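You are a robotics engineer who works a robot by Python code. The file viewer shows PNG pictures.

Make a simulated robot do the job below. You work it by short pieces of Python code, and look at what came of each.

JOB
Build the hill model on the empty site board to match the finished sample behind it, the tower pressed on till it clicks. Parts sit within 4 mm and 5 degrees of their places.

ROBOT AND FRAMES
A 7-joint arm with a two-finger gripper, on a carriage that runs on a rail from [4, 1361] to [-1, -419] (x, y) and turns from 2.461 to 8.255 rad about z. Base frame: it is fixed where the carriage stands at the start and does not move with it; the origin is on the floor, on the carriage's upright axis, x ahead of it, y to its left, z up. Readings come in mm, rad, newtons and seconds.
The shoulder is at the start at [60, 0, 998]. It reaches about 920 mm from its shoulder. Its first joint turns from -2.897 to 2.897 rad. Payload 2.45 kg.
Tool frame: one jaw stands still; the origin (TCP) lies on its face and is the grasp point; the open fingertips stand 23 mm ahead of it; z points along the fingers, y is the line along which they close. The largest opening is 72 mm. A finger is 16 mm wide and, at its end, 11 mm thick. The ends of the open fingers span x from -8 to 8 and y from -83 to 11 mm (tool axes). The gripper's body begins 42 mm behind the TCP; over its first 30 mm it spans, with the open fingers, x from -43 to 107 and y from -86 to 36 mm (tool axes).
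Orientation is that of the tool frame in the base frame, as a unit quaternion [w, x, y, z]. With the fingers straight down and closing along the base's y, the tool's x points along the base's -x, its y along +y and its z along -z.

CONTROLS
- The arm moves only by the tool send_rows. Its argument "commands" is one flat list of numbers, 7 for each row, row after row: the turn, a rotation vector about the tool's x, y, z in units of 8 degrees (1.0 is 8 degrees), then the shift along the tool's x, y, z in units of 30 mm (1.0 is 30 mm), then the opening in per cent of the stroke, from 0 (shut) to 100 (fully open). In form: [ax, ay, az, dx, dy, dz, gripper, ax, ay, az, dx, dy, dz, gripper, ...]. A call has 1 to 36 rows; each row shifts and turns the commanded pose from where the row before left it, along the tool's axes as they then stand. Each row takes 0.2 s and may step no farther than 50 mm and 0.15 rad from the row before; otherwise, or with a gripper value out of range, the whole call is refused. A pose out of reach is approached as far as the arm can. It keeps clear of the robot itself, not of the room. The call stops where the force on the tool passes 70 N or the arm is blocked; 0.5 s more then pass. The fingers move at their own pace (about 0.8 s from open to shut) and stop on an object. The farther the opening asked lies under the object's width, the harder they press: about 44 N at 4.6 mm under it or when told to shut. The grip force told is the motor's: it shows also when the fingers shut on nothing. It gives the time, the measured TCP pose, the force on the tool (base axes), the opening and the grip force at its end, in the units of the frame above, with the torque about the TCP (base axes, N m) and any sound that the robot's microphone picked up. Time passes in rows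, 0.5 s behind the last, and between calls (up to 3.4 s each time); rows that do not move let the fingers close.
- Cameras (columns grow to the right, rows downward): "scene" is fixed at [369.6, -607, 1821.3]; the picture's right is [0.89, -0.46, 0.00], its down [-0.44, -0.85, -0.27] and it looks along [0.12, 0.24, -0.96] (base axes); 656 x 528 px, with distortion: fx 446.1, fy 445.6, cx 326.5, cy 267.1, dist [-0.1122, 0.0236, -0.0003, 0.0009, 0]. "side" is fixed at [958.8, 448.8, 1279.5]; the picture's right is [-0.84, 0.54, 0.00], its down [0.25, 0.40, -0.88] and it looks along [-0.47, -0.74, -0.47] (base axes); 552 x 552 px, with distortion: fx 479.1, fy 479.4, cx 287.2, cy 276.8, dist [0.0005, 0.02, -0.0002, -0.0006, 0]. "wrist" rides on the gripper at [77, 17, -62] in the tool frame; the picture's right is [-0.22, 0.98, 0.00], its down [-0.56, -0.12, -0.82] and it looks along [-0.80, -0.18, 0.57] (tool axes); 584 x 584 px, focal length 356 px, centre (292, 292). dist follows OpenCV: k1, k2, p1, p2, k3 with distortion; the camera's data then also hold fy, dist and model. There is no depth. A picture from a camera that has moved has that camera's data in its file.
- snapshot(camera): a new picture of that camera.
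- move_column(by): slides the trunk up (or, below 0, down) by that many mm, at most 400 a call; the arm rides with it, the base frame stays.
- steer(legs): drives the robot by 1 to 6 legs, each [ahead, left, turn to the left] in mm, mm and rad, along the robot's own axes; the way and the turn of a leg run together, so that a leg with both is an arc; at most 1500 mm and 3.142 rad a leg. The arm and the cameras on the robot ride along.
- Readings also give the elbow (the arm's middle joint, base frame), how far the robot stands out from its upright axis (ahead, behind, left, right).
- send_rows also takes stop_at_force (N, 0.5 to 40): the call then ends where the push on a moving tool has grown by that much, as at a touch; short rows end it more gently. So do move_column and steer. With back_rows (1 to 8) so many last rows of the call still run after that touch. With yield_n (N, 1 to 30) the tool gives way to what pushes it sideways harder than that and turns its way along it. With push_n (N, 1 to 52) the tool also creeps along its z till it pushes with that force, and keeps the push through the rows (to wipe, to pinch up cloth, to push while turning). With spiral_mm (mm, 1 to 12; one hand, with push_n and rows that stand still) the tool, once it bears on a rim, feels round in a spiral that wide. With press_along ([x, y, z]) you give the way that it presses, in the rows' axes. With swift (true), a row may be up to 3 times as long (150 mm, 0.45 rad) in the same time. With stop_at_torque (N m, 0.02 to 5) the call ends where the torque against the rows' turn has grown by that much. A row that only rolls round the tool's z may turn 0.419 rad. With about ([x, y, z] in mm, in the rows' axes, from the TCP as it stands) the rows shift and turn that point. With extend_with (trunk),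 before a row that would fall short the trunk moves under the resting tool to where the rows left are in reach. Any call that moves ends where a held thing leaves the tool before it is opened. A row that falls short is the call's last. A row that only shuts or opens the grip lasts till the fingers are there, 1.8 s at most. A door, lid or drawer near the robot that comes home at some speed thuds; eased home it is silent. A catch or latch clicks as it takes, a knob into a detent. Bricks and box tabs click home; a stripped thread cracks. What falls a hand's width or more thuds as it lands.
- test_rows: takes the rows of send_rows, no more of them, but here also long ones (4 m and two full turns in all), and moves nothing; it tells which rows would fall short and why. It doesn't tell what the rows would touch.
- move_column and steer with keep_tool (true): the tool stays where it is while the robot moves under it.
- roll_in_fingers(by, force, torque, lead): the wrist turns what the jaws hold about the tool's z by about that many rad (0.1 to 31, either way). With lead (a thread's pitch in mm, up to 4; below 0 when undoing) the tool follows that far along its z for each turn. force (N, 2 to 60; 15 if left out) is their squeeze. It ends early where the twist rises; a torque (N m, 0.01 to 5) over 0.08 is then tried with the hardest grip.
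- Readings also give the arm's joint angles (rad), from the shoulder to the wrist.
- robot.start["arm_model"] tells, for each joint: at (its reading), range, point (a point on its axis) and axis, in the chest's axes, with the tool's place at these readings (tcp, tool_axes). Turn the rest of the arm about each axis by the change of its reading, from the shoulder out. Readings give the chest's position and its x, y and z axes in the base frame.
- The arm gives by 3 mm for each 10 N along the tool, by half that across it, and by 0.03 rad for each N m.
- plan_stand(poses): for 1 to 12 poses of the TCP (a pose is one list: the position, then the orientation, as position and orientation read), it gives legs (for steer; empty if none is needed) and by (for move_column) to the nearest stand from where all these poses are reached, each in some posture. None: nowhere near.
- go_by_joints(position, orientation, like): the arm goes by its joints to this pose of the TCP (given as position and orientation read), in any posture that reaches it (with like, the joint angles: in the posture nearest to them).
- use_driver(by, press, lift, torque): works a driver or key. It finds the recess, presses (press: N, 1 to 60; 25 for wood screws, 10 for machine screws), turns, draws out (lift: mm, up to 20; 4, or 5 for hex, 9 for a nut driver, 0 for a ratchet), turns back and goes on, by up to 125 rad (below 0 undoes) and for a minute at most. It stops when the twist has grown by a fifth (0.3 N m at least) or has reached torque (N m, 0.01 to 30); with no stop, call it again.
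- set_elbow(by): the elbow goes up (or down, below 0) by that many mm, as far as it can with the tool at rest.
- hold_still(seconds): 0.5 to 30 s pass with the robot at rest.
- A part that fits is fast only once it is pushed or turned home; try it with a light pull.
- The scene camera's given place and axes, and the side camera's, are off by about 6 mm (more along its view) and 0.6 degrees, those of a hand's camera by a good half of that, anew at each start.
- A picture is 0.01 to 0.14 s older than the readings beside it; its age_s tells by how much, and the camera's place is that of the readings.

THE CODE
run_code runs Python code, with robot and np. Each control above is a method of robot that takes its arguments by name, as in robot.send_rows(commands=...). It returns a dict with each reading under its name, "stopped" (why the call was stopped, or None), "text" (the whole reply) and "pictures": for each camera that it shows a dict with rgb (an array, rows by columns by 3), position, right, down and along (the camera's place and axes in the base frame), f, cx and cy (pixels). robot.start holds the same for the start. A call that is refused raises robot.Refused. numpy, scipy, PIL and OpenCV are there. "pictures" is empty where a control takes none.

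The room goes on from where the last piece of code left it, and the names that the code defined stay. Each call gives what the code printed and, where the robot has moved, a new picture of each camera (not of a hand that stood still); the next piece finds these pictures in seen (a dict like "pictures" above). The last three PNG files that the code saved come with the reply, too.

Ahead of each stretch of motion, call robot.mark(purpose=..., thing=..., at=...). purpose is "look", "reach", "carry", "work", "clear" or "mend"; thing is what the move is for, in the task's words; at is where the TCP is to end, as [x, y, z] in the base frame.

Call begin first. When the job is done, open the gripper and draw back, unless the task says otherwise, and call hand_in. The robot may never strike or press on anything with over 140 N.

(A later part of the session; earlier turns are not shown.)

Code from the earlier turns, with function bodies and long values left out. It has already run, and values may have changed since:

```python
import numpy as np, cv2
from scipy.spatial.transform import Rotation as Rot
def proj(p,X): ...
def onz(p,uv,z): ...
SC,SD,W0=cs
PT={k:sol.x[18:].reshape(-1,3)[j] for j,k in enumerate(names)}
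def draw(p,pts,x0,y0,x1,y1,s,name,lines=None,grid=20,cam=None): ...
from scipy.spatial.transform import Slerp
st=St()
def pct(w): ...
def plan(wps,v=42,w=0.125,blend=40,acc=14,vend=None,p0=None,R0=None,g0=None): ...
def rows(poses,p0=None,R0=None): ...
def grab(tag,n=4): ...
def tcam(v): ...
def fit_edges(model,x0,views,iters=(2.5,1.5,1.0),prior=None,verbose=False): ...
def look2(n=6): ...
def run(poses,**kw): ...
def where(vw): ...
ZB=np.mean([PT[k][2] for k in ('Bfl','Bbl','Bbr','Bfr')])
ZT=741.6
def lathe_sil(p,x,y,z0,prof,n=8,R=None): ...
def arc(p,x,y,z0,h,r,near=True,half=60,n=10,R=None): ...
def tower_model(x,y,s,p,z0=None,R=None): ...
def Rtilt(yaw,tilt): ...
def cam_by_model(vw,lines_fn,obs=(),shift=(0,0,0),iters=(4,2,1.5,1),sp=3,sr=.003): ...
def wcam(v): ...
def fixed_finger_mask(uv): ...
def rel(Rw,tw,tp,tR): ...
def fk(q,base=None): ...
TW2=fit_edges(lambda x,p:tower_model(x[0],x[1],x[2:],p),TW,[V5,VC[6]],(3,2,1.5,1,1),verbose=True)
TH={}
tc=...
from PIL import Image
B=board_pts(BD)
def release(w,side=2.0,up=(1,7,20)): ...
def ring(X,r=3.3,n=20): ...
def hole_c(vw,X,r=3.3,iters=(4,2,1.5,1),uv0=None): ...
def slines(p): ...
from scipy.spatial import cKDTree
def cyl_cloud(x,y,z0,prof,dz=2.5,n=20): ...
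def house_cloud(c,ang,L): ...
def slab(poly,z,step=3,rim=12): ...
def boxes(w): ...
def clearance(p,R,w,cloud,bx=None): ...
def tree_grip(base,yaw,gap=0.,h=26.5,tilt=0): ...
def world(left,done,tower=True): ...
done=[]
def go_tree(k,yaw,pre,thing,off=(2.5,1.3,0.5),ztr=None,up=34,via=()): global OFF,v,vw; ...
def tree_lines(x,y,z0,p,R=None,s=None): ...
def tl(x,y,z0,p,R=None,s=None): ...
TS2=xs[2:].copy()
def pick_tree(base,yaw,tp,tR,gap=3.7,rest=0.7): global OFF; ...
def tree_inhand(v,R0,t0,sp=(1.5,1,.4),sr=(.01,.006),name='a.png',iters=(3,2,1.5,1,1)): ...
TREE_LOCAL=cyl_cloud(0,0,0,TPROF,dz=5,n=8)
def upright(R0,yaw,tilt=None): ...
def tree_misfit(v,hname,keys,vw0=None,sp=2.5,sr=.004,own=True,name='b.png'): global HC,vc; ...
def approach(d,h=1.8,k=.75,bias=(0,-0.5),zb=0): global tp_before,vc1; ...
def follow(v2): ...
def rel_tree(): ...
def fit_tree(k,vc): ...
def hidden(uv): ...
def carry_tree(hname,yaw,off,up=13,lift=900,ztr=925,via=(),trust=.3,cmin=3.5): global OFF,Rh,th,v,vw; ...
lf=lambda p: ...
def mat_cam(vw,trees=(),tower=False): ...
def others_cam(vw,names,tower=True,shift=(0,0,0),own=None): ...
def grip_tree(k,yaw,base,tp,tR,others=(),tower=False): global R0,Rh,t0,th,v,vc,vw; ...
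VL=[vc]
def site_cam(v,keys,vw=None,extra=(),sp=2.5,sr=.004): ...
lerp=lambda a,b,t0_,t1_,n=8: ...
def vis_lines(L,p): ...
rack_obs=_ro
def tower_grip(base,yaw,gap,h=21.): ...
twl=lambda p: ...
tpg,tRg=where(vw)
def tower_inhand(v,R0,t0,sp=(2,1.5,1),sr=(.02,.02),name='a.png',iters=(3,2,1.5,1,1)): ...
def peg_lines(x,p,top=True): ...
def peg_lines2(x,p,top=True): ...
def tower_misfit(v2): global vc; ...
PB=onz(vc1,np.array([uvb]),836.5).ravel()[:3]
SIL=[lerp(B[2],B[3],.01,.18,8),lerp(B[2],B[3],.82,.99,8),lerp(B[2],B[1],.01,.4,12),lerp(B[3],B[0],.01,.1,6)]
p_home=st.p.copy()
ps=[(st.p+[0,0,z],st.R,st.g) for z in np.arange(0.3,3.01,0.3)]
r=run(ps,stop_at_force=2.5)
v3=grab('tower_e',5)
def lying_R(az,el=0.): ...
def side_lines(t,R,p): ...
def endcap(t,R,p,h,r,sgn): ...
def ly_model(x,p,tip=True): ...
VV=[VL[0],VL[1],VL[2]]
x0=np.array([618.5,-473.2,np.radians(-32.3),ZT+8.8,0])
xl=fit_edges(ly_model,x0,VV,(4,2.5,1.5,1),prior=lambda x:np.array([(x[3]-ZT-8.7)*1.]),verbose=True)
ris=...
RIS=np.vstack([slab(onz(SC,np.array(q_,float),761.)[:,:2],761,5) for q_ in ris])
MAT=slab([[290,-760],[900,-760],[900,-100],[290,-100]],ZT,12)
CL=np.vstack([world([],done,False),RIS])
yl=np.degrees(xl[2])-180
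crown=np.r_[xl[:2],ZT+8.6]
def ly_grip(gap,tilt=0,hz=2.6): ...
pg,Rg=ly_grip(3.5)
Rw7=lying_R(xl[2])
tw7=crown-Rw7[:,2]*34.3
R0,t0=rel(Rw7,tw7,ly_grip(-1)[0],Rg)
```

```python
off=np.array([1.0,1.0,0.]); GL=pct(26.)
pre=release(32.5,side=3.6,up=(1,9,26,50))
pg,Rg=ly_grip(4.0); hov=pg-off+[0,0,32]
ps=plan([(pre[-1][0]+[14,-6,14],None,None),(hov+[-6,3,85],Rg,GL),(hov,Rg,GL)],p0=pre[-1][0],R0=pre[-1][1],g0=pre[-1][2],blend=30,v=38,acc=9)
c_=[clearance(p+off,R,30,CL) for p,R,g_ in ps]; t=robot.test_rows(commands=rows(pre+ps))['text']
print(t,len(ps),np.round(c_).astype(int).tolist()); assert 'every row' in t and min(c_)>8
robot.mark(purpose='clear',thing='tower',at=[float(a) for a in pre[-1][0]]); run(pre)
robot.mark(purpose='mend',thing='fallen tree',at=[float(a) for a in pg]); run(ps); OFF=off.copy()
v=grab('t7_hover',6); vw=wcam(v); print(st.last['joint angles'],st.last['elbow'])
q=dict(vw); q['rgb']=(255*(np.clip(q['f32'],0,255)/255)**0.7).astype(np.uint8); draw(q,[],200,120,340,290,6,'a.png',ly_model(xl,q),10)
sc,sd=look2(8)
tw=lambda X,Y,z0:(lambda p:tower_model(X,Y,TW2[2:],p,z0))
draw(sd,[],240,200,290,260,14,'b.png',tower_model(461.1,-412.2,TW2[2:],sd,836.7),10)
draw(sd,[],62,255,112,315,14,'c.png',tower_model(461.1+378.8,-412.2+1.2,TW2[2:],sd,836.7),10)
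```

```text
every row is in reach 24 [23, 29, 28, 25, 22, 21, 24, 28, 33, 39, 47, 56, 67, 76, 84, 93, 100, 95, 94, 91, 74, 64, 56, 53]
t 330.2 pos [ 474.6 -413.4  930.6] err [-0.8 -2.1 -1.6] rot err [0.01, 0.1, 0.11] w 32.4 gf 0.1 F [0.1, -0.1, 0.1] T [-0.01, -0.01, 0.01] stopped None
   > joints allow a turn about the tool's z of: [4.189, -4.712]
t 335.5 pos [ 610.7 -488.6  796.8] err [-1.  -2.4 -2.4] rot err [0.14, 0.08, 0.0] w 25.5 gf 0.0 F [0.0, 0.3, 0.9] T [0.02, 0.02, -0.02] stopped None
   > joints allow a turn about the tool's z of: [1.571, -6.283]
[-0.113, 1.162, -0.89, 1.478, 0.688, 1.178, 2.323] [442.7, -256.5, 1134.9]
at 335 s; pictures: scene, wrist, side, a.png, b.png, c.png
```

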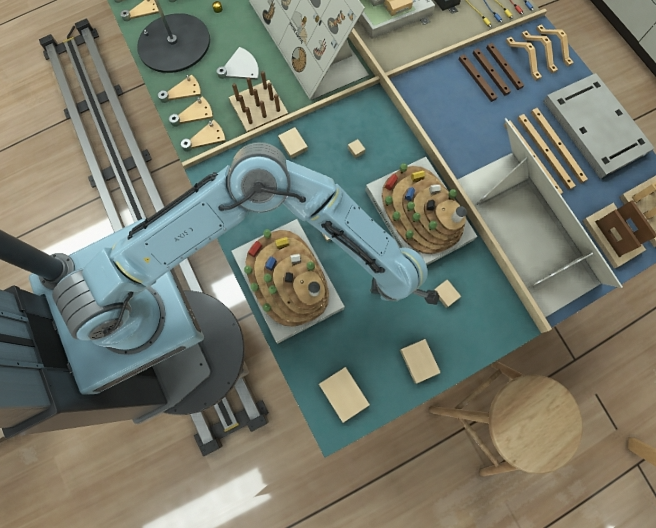

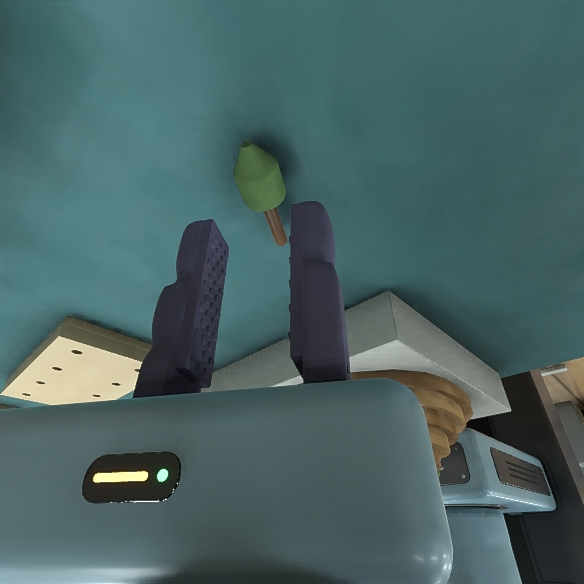

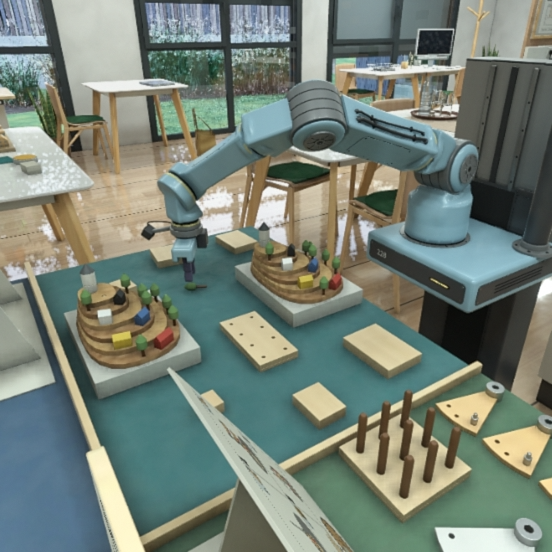

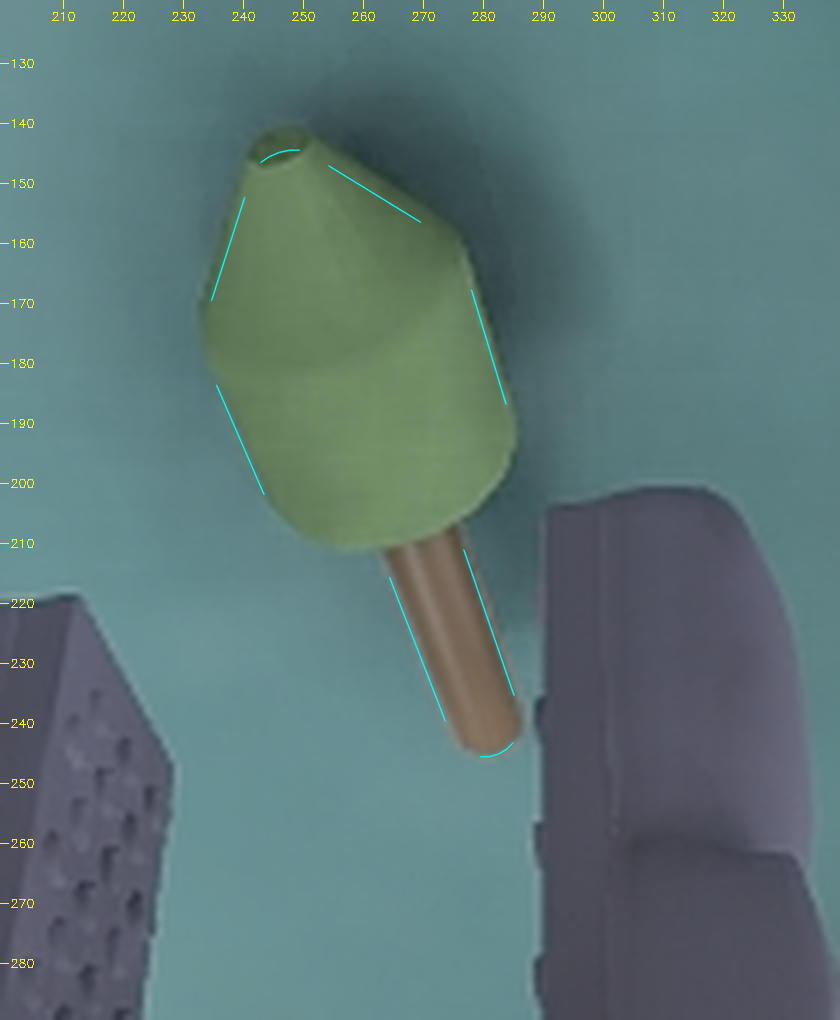

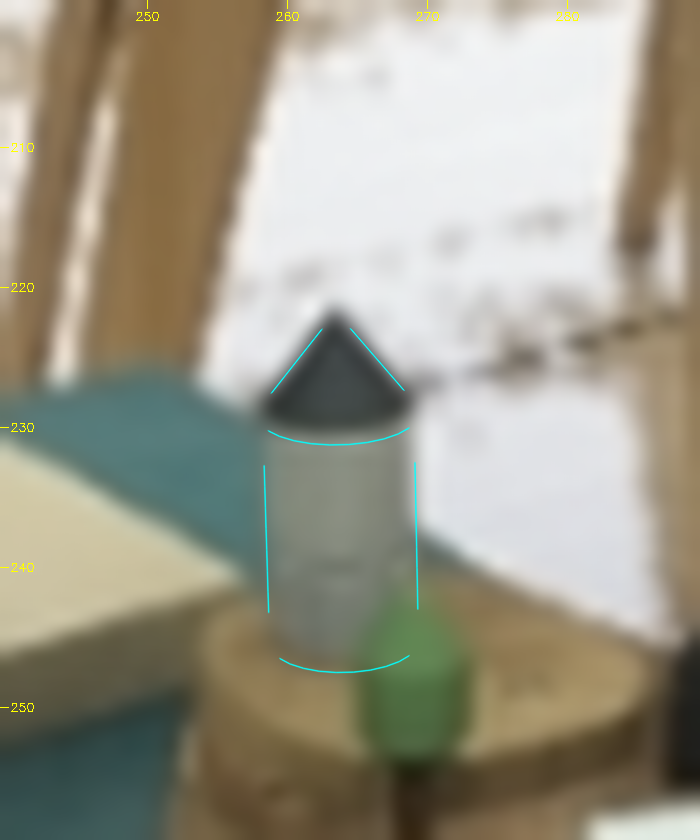

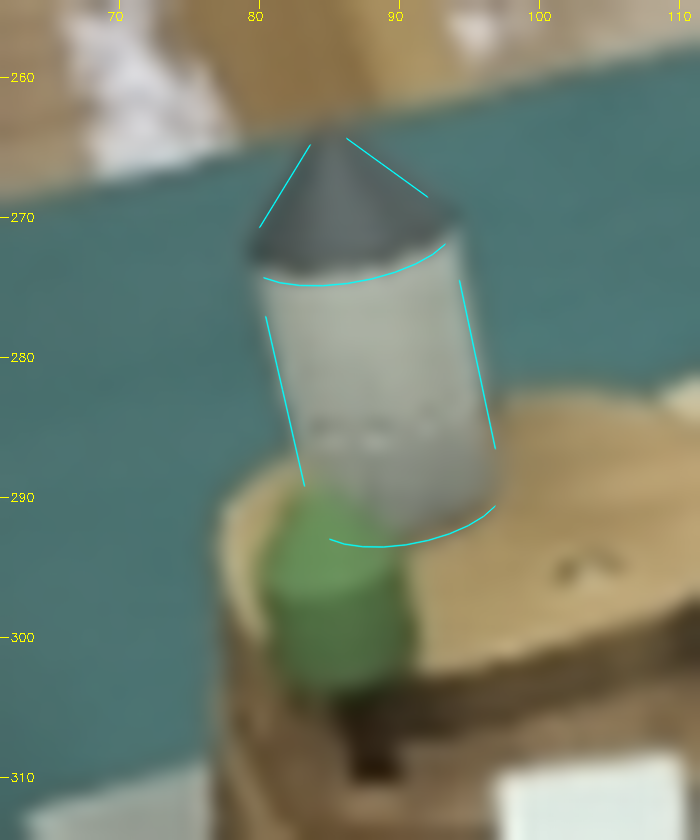

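```python
bl=[lerp(B[2],B[3],.02,.9,12),lerp(B[2],B[1],.02,.12,5)]
def vis2(L,p):
    out=[]
    for l in L:
        uv=proj(p,l); ok=np.array([not(u[1]>190 and 130<u[0]<355) and u[1]<372 and 5<u[0]<579 and u[1]>5 for u in uv])
        if ok.sum()>=3: out.append(l[ok])
    return out
vc=cam_by_model(vw,lambda p:ly_model(xl,p)+vis2(bl,p),rack_obs(vw),shift=(-1,0.5,0),iters=(4,2,1.5,1),sp=1.5,sr=.001); tp,tR=where(vc)
xl2=fit_edges(lambda x,p:ly_model(np.r_[x,xl[3],0],p),xl[:3],[vc],(2,1.5,1),verbose=True); print(xl2[:2].round(2),np.degrees(xl2[2]).round(2))
q=dict(vc); q['rgb']=(255*(np.clip(q['f32'],0,255)/255)**0.7).astype(np.uint8); draw(q,[],215,125,305,255,8,'a.png',ly_model(np.r_[xl2,xl[3],0],q),10)
```

```text
8 [ 0.  -0.3] 3.29; cam shift [-1.2  1.3 -0.7] [0.01, -0.01, -0.01] med res 0.36
TCP seen [ 611.7 -485.   797.4] minus cmd [ 0.   1.2 -1.8] rot [0.08, 0.03, -0.0]
median res 0.25
[ 619.6 -474.3] -31.84
at 335 s; pictures: a.png
```

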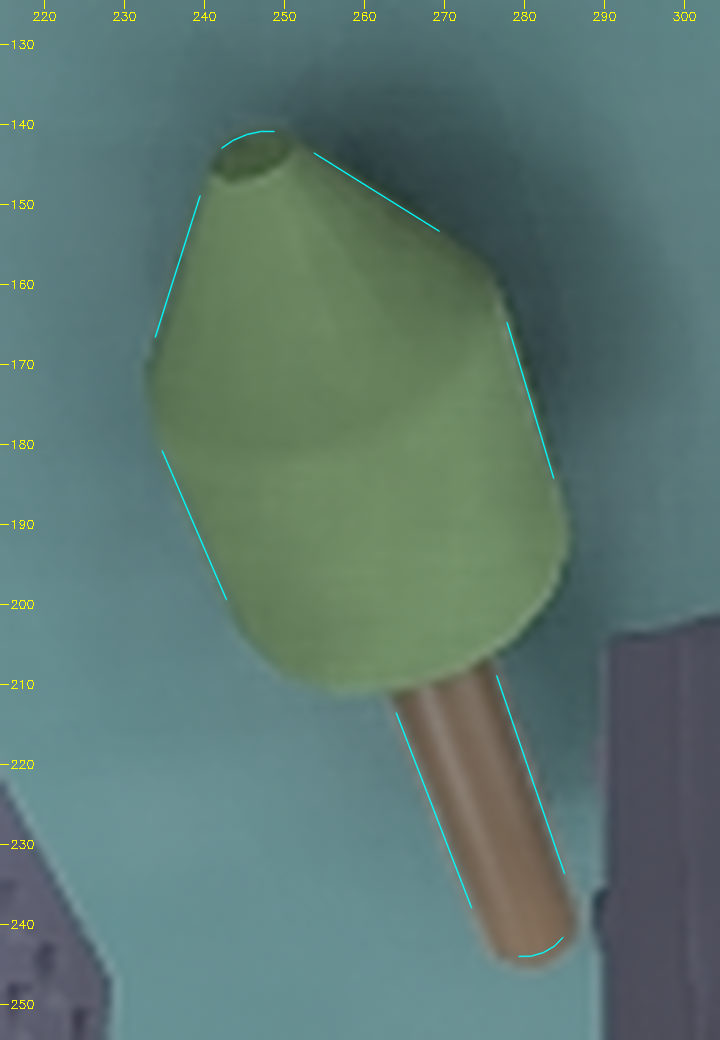

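```python
crown=np.r_[xl2[:2],ZT+8.6]; yl=np.degrees(xl2[2])-180; Rw7=lying_R(xl2[2]); tw7=crown-Rw7[:,2]*34.3
OFF=np.array([0.3,1.1,-1.2]); pg,Rg=ly_grip(3.8,hz=2.3); p=pg-OFF; dz=st.p[2]-p[2]
robot.mark(purpose='mend',thing='fallen tree',at=[float(a) for a in pg])
r=run([(p+[0,0,dz*a],Rg,st.g) for a in (.8,.55,.3,.12,0)],stop_at_force=4)
assert not r['stopped']
q=p-Rg[:,1]*3.6
r=run([(q,Rg,st.g),(q,Rg,pct(12)),(q,Rg,pct(12))])
v=grab('t7_grip',6); vw=wcam(v)
vc=cam_by_model(vw,lambda p:vis2(bl,p),rack_obs(vw),iters=(4,2,1.5,1),sp=1.2,sr=.001); tpg,tRg=where(vc)
R0,t0=rel(Rw7,tw7,tpg,tRg); print(t0); t0[1]=-7.8
tc=tcam(v); q=dict(tc); q['rgb']=(255*(np.clip(v['f32'],0,255)/255)**0.6).astype(np.uint8)
draw(q,[],215,170,325,320,7,'a.png',side_lines(t0,R0,tc)+[endcap(t0,R0,tc,0,2.2,-1),endcap(t0,R0,tc,TS2[4],TS2[5],1)],10)
```

```text
t 337.1 pos [ 613.  -487.2  766.8] err [ 0.4 -1.1 -1.3] rot err [0.14, 0.08, 0.05] w 25.5 gf 0.1 F [0.7, 0.6, -0.3] T [-0.01, 0.03, -0.04] stopped None
   > joints allow a turn about the tool's z of: [1.047, -6.283]
t 338.6 pos [ 613.9 -484.8  766.8] err [-0.6 -1.7 -1.3] rot err [0.11, -0.03, 0.05] w 16.1 gf 44.0 F [0.0, 0.1, -0.3] T [-0.02, 0.0, 0.0] stopped None
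   > mean force: [0.38, 0.26, 0.32]
   > joints allow a turn about the tool's z of: [1.047, -6.283]
Traceback (most recent call last):
  File "code178", line 9, in <module>
    vc=cam_by_model(vw,lambda p:vis2(bl,p),rack_obs(vw),iters=(4,2,1.5,1),sp=1.2,sr=.001); tpg,tRg=where(vc)
  File "code44", line 4, in cam_by_model
    base=adj(vw,np.r_[shift,0,0,0]); x=np.zeros(6); L=lines_fn(base); Xs=np.vstack(L)
                                                                         ~~~~~~~~~^^^
ValueError: need at least one array to concatenate
at 339 s; pictures: scene, wrist, side
```

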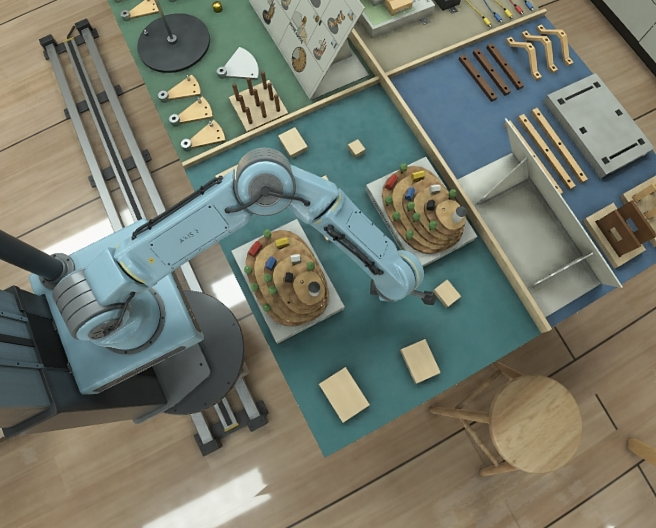

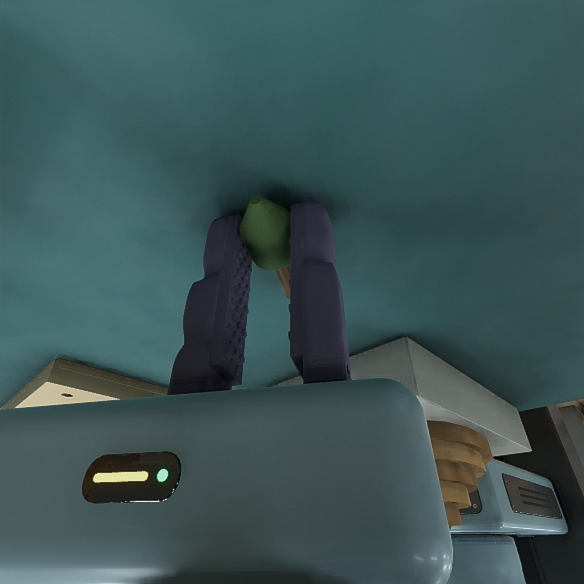

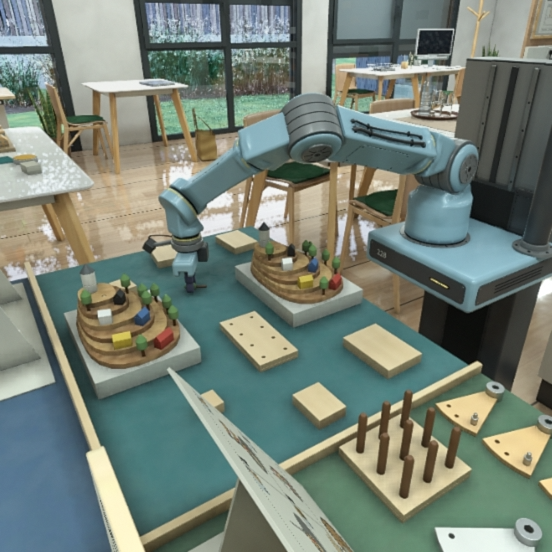

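```python
tpg,tRg=where(vw)
R0,t0=rel(Rw7,tw7,tpg,tRg); print(t0); t0[1]=-7.8
tc=tcam(v)
def crown_lines(t,R,p):
    rt,rc,h1,h2,h3,r3=TS2
    L=lathe_sil(p,t[0],t[1],t[2],[((0,rt),(14,rt)),((h2,rc-.1),(h3,r3))],R=R)
    a=np.linspace(0,2*np.pi,14,endpoint=False)
    return L+[np.c_[r3*np.cos(a),r3*np.sin(a),np.full(14,h3)]@R.T+t,arc(p,t[0],t[1],t[2],h1,rc-.1,True,50,9,R=R),arc(p,t[0],t[1],t[2],h2,rc-.1,True,50,9,R=R)]
def ly_inhand(v,R0,t0,sp=(1.5,1,1.),sr=(.01,.01),name='a.png',iters=(3,2,1.5,1,1)):
    tc=tcam(v); piv=R0@[0,0,34.3]+t0
    def pose(x): D=Rot.from_rotvec([0,x[3],x[4]]).as_matrix(); return D@R0,D@(t0-piv)+piv+x[:3]
    def full(x,p): R,t=pose(x); return crown_lines(t,R,p)
    keep=[~fixed_finger_mask(proj(tc,l)) for l in full(np.zeros(5),tc)]
    mdl=lambda x,p:[l[k_] for l,k_ in zip(full(x,p),keep) if k_.sum()>=3]
    x=fit_edges(mdl,np.zeros(5),[tc],iters,prior=lambda x:.3*np.r_[x[:3]/sp,x[3:]/sr],verbose=True); R,t=pose(x)
    print('shift',x[:3].round(2).tolist(),np.degrees(x[3:]).round(2).tolist(),'trunk end in tool',t.round(2).tolist(),'crown',(t+R[:,2]*34.3).round(2).tolist())
    q=dict(tc); q['rgb']=(255*(np.clip(v['f32'],0,255)/255)**0.55).astype(np.uint8)
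    if name: draw(q,[t],220,185,320,315,8,name,mdl(x,tc),10)
    return R,t
Rh,th=ly_inhand(v,R0,t0)
_=ly_inhand(v,R0,t0,sp=(6,3,6),name=None)
# the camera's height from the board's corner and the rack
ln=lambda p:[lerp(B[2],np.r_[B[2][:2],ZT],.15,.85,8),lerp(B[2],B[3],.1,.9,12)]
uv8,x8=hole_c(vw,PT['r8'],3.45,uv0=(67,395)); print(x8,PT['r8'])
vc=cam_by_model(vw,ln,[(PT['r8'],uv8)],iters=(4,2,1.5,1),sp=1.2,sr=.0007); a_,b_=where(vc); print(rel(Rw7,tw7,a_,b_)[1])
```

```text
TCP seen [ 615.6 -482.7  767. ] minus cmd [ 1.1  0.3 -1.1] rot [0.06, -0.02, 0.02]
[-35.4  -9.2  16.8]
median res 0.16
shift [2.17, 0.18, -0.67] [-0.72, -0.29] trunk end in tool [-33.19, -7.44, 15.72] crown [1.11, -7.6, 16.14]
median res 0.14
shift [2.24, 0.21, -0.74] [-0.71, -0.29] trunk end in tool [-33.12, -7.42, 15.65] crown [1.17, -7.58, 16.07]
[ 618.8 -277.8    3.3] [ 618.9 -277.2  756.9]
cam shift [-0.1  1.5 -0.3] [0.0, 0.0, -0.0] med res 0.34
TCP seen [ 615.5 -481.3  766.7] minus cmd [ 1.   1.8 -1.4] rot [0.06, -0.01, 0.02]
[-34.5  -8.   16.6]
at 339 s; pictures: a.png
```

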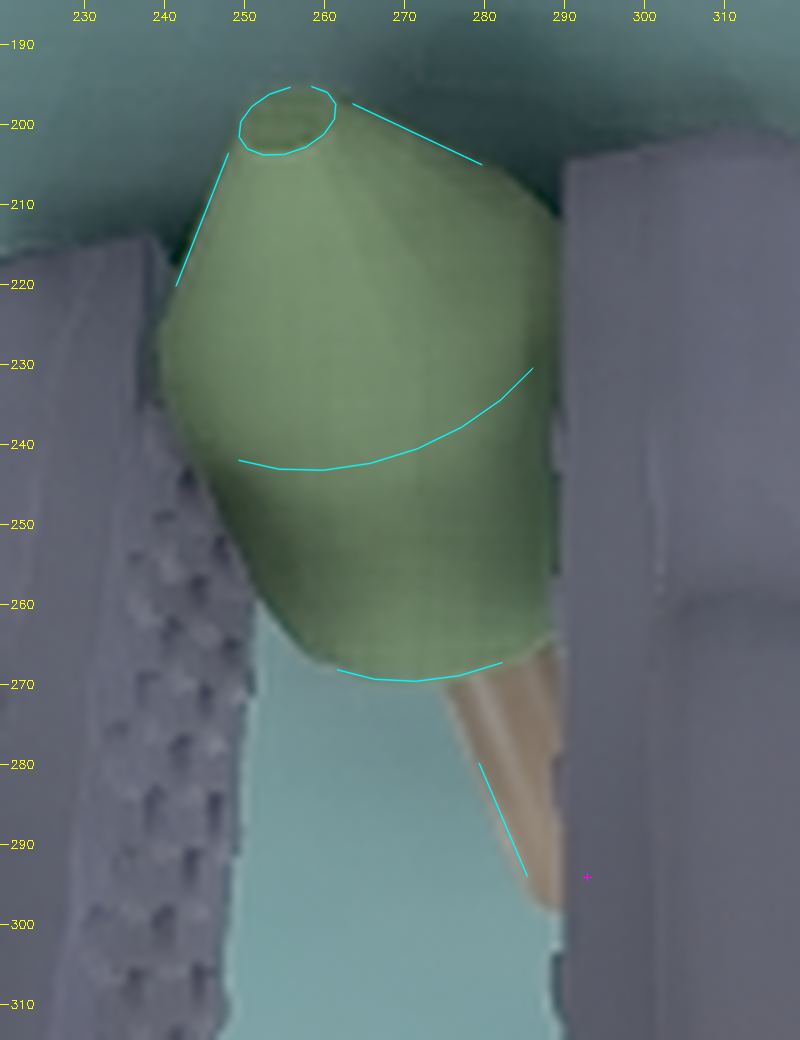

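```python
Rh=R0.copy(); th=np.array([-33.5,-7.65,16.2])
print(proj(tc,arc(tc,*th,0.6,2.8,True,60,7,R=Rh)).round(1).tolist())
```

```text
[[287.9, 297.6], [289.8, 298.4], [292.1, 298.5], [294.3, 298.0], [296.4, 296.8], [297.9, 295.2], [298.8, 293.3]]
at 339 s; pictures: none, as the robot has not moved
```

```python
def jac(q):
    p0,R0_,_=fk(q); J=np.zeros((6,7))
    for i in range(7):
        dq=np.zeros(7); dq[i]=1e-5; p,R,_=fk(q+dq); J[:3,i]=(p-p0)/1e-5/1000; J[3:,i]=Rot.from_matrix(R@R0_.T).as_rotvec()/1e-5
    return J
def follow_q(q,poses):
    q=np.array(q,float); out=[]
    for p,R,g_ in poses:
        for it in range(12):
            a,b,_=fk(q); e=np.r_[(p-a)/1000,Rot.from_matrix(R@b.T).as_rotvec()]; J=jac(q)
            q=q+J.T@np.linalg.solve(J@J.T+1e-5*np.eye(6),e*.5)
        out.append(q.copy())
    return out
Q=follow_q([0.04,0.571,-0.382,2.079,0.225,0.658,0.66],pre+ps); print(Q[-1].round(2),fk(Q[-1])[2][3].round(0),'real [-0.113,1.162,-0.89,1.478,0.688,1.178,2.323] [442.7,-256.5,1134.9]')
YP=-133; Rt=upright(Rh,YP,90); off=np.array([1.5,0.,0.]); pt=TH['P4t1']-Rt@th; hov=pt-off+[0,0,16]+Rt[:,1]*12
sl=Slerp([0,1],Rot.from_matrix(np.array([st.R,Rt])))
mid=np.array([505,-545,905.])
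ps=plan([(st.p+[0,0,75],None,None),(mid,sl([.55])[0].as_matrix(),None),(hov+[0,0,45]-Rt[:,2]*10,Rt,None),(hov,Rt,None)],blend=30,v=36,acc=9,w=.12)
Q=follow_q(st.last['joint angles'],ps)
CLM=np.vstack([CL,MAT]); kd=cKDTree(CLM)
for (p,R,g_),q in zip(ps,Q):
    P=fk(q)[2]; fore=np.array([P[3]+(P[5]-P[3])*t for t in np.linspace(0,1,12)]); up=np.array([P[1]+(P[3]-P[1])*t for t in np.linspace(.3,1,8)])
    print(p.round(0),q.round(2),'elbow',P[3].round(0),'fore %d'%kd.query(np.vstack([fore,up]))[0].min(),'hand %d'%clearance(p+off,R,17,CLM),'tree %d'%kd.query(TREE_LOCAL@(R@Rh).T+p+off+R@th)[0].min())
print(robot.test_rows(commands=rows(ps))['text'])
```

```text
[-0.1  1.2 -0.9  1.5  0.7  1.2  2.3] [ 442. -256. 1138.] real [-0.113,1.162,-0.89,1.478,0.688,1.178,2.323] [442.7,-256.5,1134.9]
[ 615. -483.  774.] [-0.1  1.2 -0.9  1.5  0.7  1.1  2.3] elbow [ 448. -256. 1121.] fore 152 hand 9 tree 8
[ 615. -483.  789.] [-0.1  1.2 -0.9  1.5  0.7  1.2  2.3] elbow [ 444. -255. 1131.] fore 161 hand 24 tree 22
[ 615. -483.  813.] [-0.1  1.1 -0.9  1.5  0.7  1.2  2.3] elbow [ 439. -253. 1145.] fore 177 hand 48 tree 46
[ 612. -485.  838.] [-0.1  1.1 -0.9  1.5  0.6  1.2  2.3] elbow [ 432. -252. 1162.] fore 193 hand 70 tree 71
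[ 602. -490.  850.] [-0.1  1.  -0.9  1.6  0.7  1.1  2.2] elbow [ 419. -260. 1189.] fore 194 hand 84 tree 84
[ 590. -497.  857.] [-0.1  0.9 -0.8  1.7  0.8  1.   2. ] elbow [ 406. -274. 1213.] fore 190 hand 82 tree 84
[ 579. -503.  863.] [-0.   0.9 -0.8  1.8  1.   0.9  1.8] elbow [ 391. -293. 1234.] fore 188 hand 72 tree 81
[ 567. -510.  870.] [ 0.1  0.8 -0.7  1.8  1.1  0.9  1.6] elbow [ 375. -315. 1252.] fore 188 hand 61 tree 82
[ 555. -517.  877.] [ 0.1  0.8 -0.6  1.9  1.2  0.9  1.4] elbow [ 360. -338. 1265.] fore 193 hand 51 tree 85
[ 543. -523.  883.] [ 0.2  0.7 -0.6  1.9  1.2  1.   1.2] elbow [ 345. -360. 1274.] fore 201 hand 49 tree 90
[ 532. -530.  890.] [ 0.3  0.7 -0.5  2.   1.3  1.   1. ] elbow [ 332. -382. 1279.] fore 212 hand 48 tree 96
[ 520. -537.  897.] [ 0.4  0.7 -0.5  2.   1.3  1.1  0.8] elbow [ 320. -403. 1282.] fore 226 hand 57 tree 99
[ 508. -541.  903.] [ 0.5  0.7 -0.4  2.   1.3  1.2  0.6] elbow [ 308. -424. 1282.] fore 238 hand 68 tree 100
[ 494. -534.  906.] [ 0.6  0.7 -0.3  2.1  1.2  1.3  0.5] elbow [ 297. -440. 1283.] fore 241 hand 73 tree 92
[ 480. -520.  906.] [ 0.6  0.7 -0.3  2.1  1.2  1.4  0.3] elbow [ 287. -455. 1281.] fore 236 hand 64 tree 77
[ 465. -506.  907.] [ 0.7  0.7 -0.2  2.2  1.2  1.5  0.1] elbow [ 277. -471. 1278.] fore 226 hand 48 tree 63
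[ 451. -492.  908.] [ 0.8  0.7 -0.1  2.2  1.1  1.6 -0. ] elbow [ 267. -488. 1273.] fore 217 hand 37 tree 49
[ 436. -477.  909.] [ 0.9  0.8 -0.1  2.2  1.   1.7 -0.2] elbow [ 258. -506. 1265.] fore 209 hand 33 tree 39
[ 422. -463.  910.] [ 0.9  0.8 -0.   2.3  0.9  1.7 -0.3] elbow [ 247. -524. 1256.] fore 195 hand 35 tree 34
[ 407. -449.  910.] [ 1.   0.8  0.1  2.3  0.9  1.8 -0.5] elbow [ 237. -542. 1245.] fore 181 hand 36 tree 37
[ 398. -437.  905.] [ 1.   0.9  0.1  2.3  0.8  1.8 -0.6] elbow [ 232. -560. 1228.] fore 163 hand 34 tree 39
[ 398. -432.  887.] [ 1.   0.9  0.1  2.3  0.8  1.8 -0.6] elbow [ 240. -568. 1211.] fore 145 hand 25 tree 24
[ 400. -430.  872.] [ 1.   1.   0.1  2.3  0.8  1.8 -0.6] elbow [ 246. -574. 1197.] fore 131 hand 22 tree 12
[ 401. -429.  866.] [ 1.   1.   0.1  2.3  0.8  1.8 -0.6] elbow [ 249. -576. 1191.] fore 125 hand 20 tree 6
every row is in reach
at 339 s; pictures: scene, wrist, side
```

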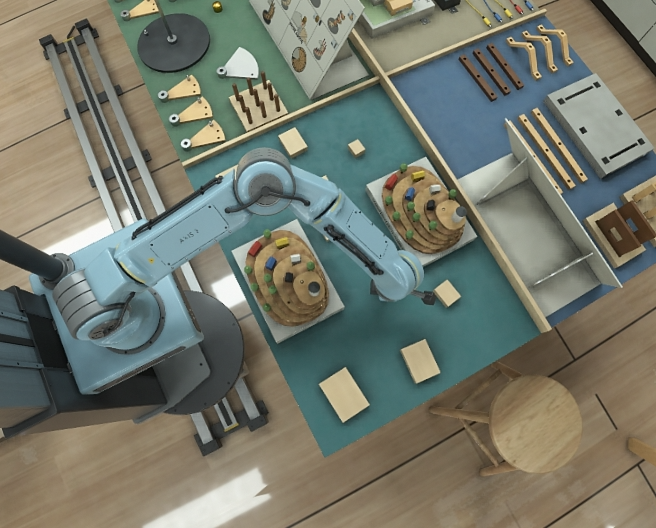

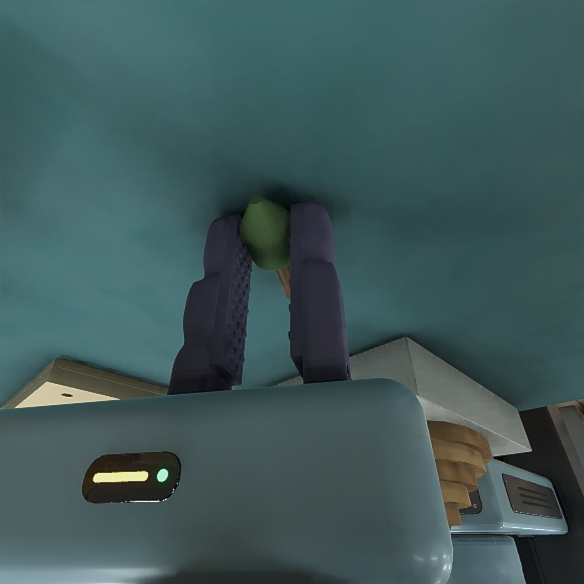

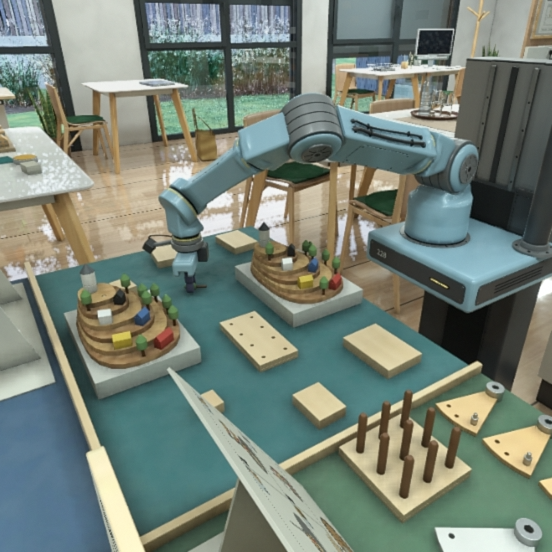

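```python
robot.mark(purpose='mend',thing='fallen tree to its hole',at=[float(x) for x in hov])
r=run(ps); OFF=off
v1=grab('lyhov',6)
Rh2,th2=ly_inhand(v1,Rh,th)
Image.fromarray(v1['rgb']).resize((1168,1168),Image.LANCZOS).save('b.png')
print(r.get('joints'))
```

```text
t 343.9 pos [ 400.1 -432.   863.5] err [-1.2 -3.  -2.6] rot err [0.31, -0.23, 0.04] w 16.1 gf 44.1 F [0.1, -0.5, 0.2] T [0.0, -0.01, 0.02] stopped None
   > joints allow a turn about the tool's z of: [4.363, -4.712]
median res 0.1
shift [0.96, 0.27, -0.89] [-0.33, -0.1] trunk end in tool [-32.54, -7.32, 15.11] crown [1.76, -7.36, 15.3]
None
at 344 s; pictures: scene, wrist, side, a.png, b.png
```

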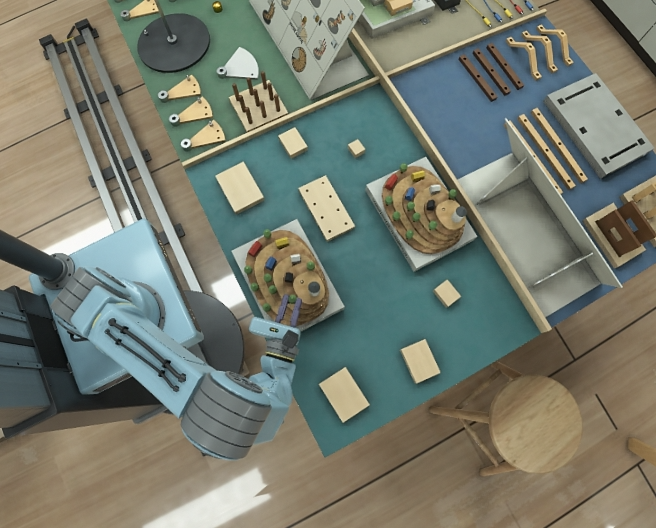

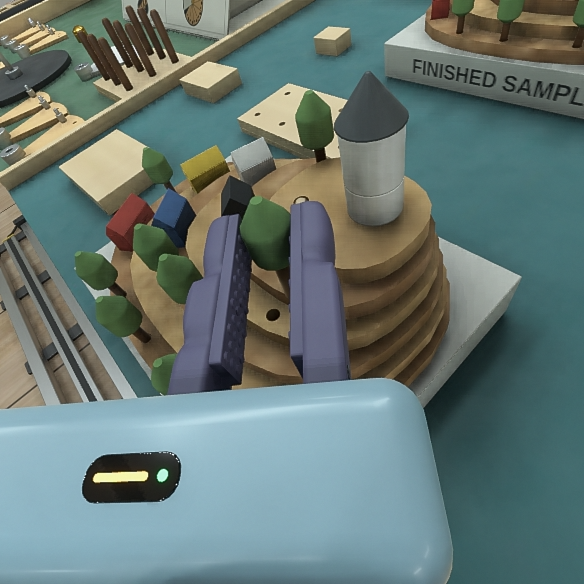

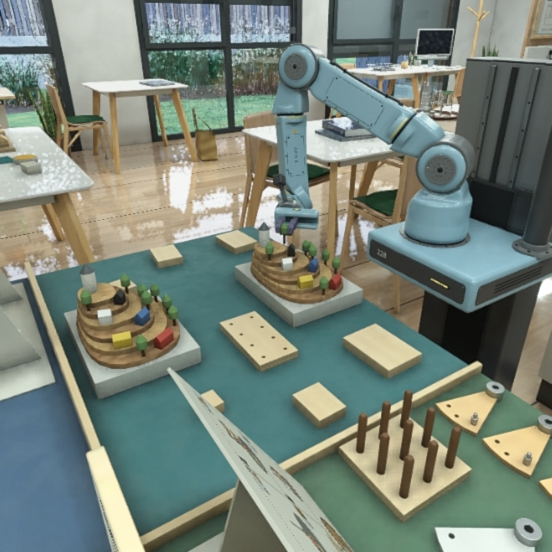

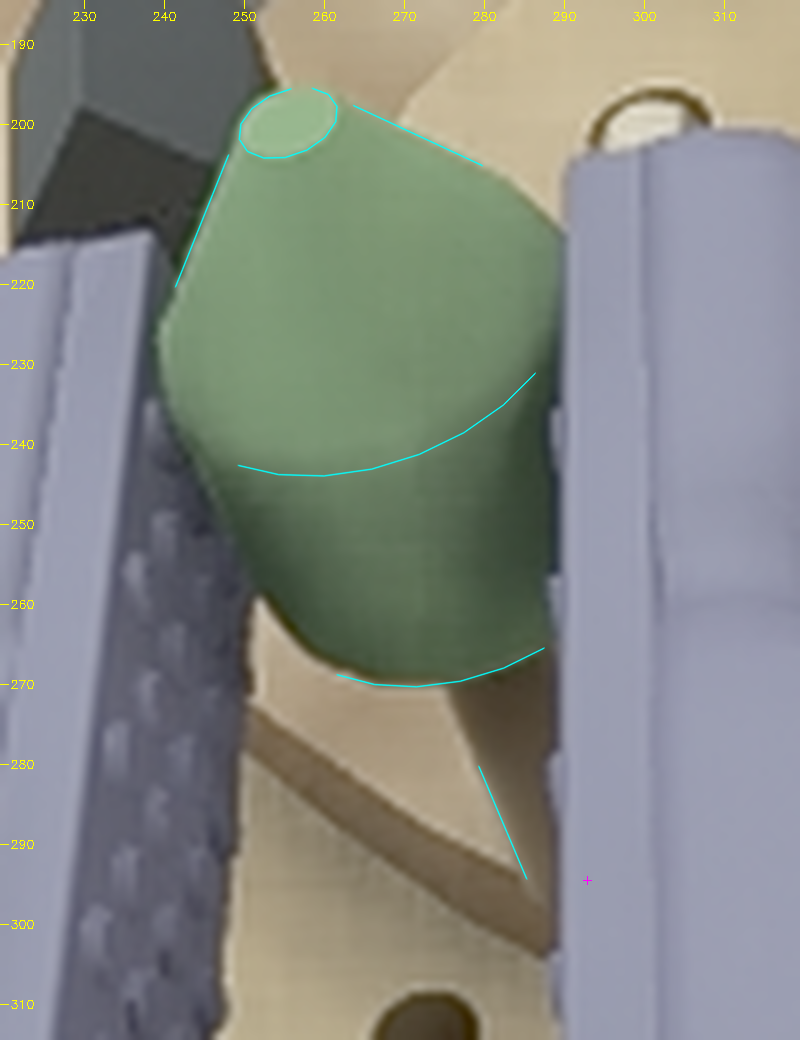

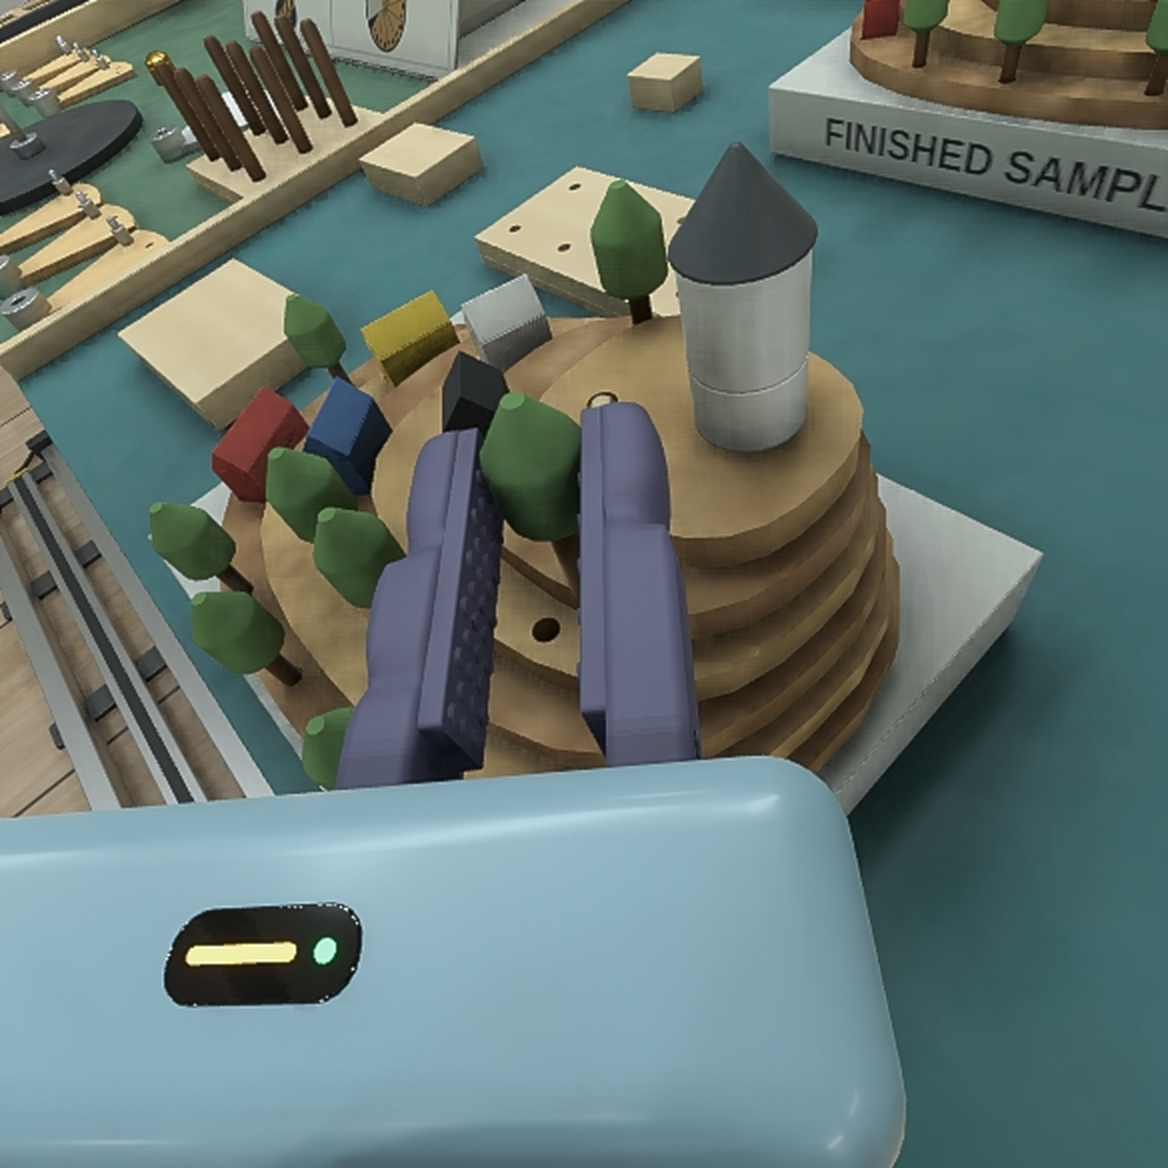

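```python
print(B, len(SIL), PB)
vw=wcam(v1)
pts=[TH[k] for k in TH]+[PB]+[np.r_[b[:2],ZB] for b in B]
draw(vw,pts,60,50,560,420,2,'a.png',None,40)
print(st.last.keys())
```

```text
[[ 332.2 -216.2  776.5]
 [ 512.2 -216.   776.5]
 [ 511.9 -466.   776.5]
 [ 332.5 -465.8  776.5]] 4 [ 445.7 -378.8  836.5]
dict_keys(['stopped', 'text', 'time_s', 'position', 'orientation', 'contact_force', 'torque', 'width', 'grasp_force', 'joint angles', 'elbow', "joints allow a turn about the tool's z of", 'trunk travel left (down, up)', 'robot x, y, heading', 'stands out', 'chest position', 'chest axes', 'pictures'])
at 344 s; pictures: a.png
```

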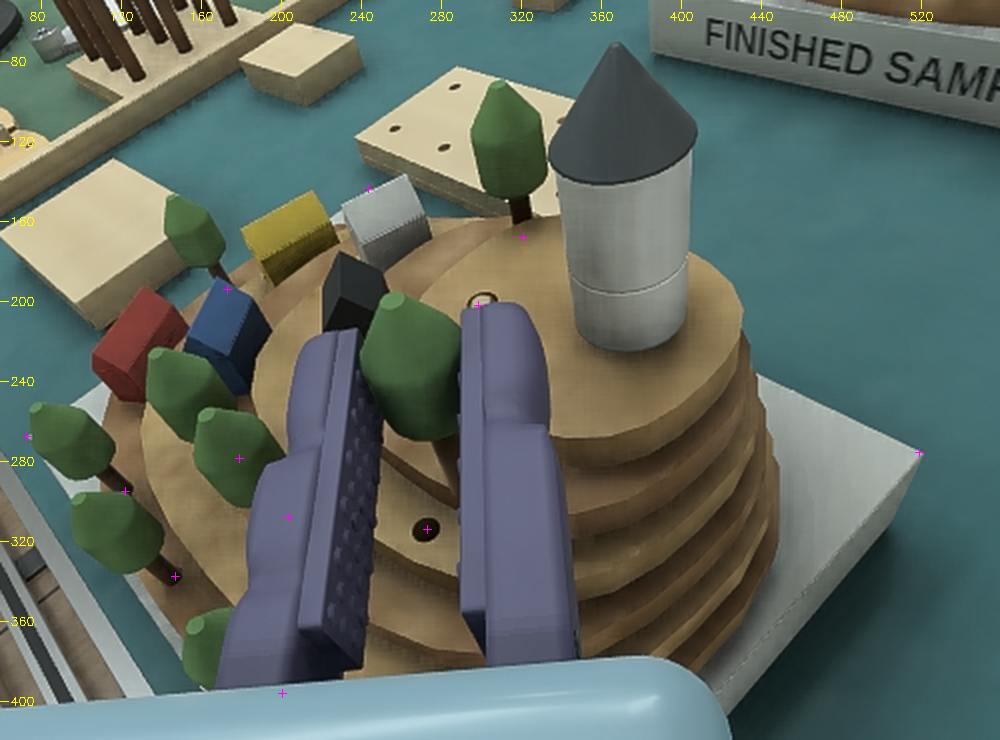

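```python
Bz=[np.r_[b[:2],ZB] for b in B]
SILh=[lerp(Bz[1],Bz[2],.76,.98,10),lerp(Bz[2],Bz[3],.03,.62,14),lerp(Bz[3],Bz[0],.15,.5,10),lerp(Bz[3],Bz[0],.72,.85,5),lerp(Bz[0],Bz[1],.10,.2,4)]
uvh,xh=hole_c(vw,TH['P4t1']); print(uvh,xh-np.r_[TH['P4t1'][:2],0])
ro=rack_obs(vw); print()
obs=[(TH['P4t1'],uvh)]*3+ro
vc1=cam_by_model(vw,lambda p:SILh,obs,iters=(3,2,1.5,1),sp=2.5,sr=.004)
print([(proj(vc1,X)[0]-uv).round(1).tolist() for X,uv in obs[2:]])
tp,tR=where(vc1)
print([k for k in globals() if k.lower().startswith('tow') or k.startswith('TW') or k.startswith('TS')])
draw(vc1,pts,60,50,560,420,2,'a.png',SILh+[ring(TH['P4t1'])],40)
for nm,(R_,t_) in dict(old=(Rh,th),new=(Rh2,th2)).items():
    e=tp+tR@t_; a=tR@R_[:,2]; print(nm,'trunk end',e,'-hole',(e-TH['P4t1']).round(2).tolist(),'tilt',np.degrees(a[:2]).round(2).tolist())
```

```text
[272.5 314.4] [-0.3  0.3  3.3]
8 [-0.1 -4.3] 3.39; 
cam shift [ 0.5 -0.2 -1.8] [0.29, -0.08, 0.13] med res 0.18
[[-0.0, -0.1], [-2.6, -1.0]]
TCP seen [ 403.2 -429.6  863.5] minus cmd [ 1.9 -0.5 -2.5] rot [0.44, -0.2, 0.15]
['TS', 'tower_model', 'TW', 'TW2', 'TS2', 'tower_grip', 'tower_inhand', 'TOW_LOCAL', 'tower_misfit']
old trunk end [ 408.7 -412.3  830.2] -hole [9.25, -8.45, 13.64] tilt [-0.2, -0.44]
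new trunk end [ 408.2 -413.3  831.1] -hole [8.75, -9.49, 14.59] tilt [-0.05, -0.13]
at 344 s; pictures: a.png
```

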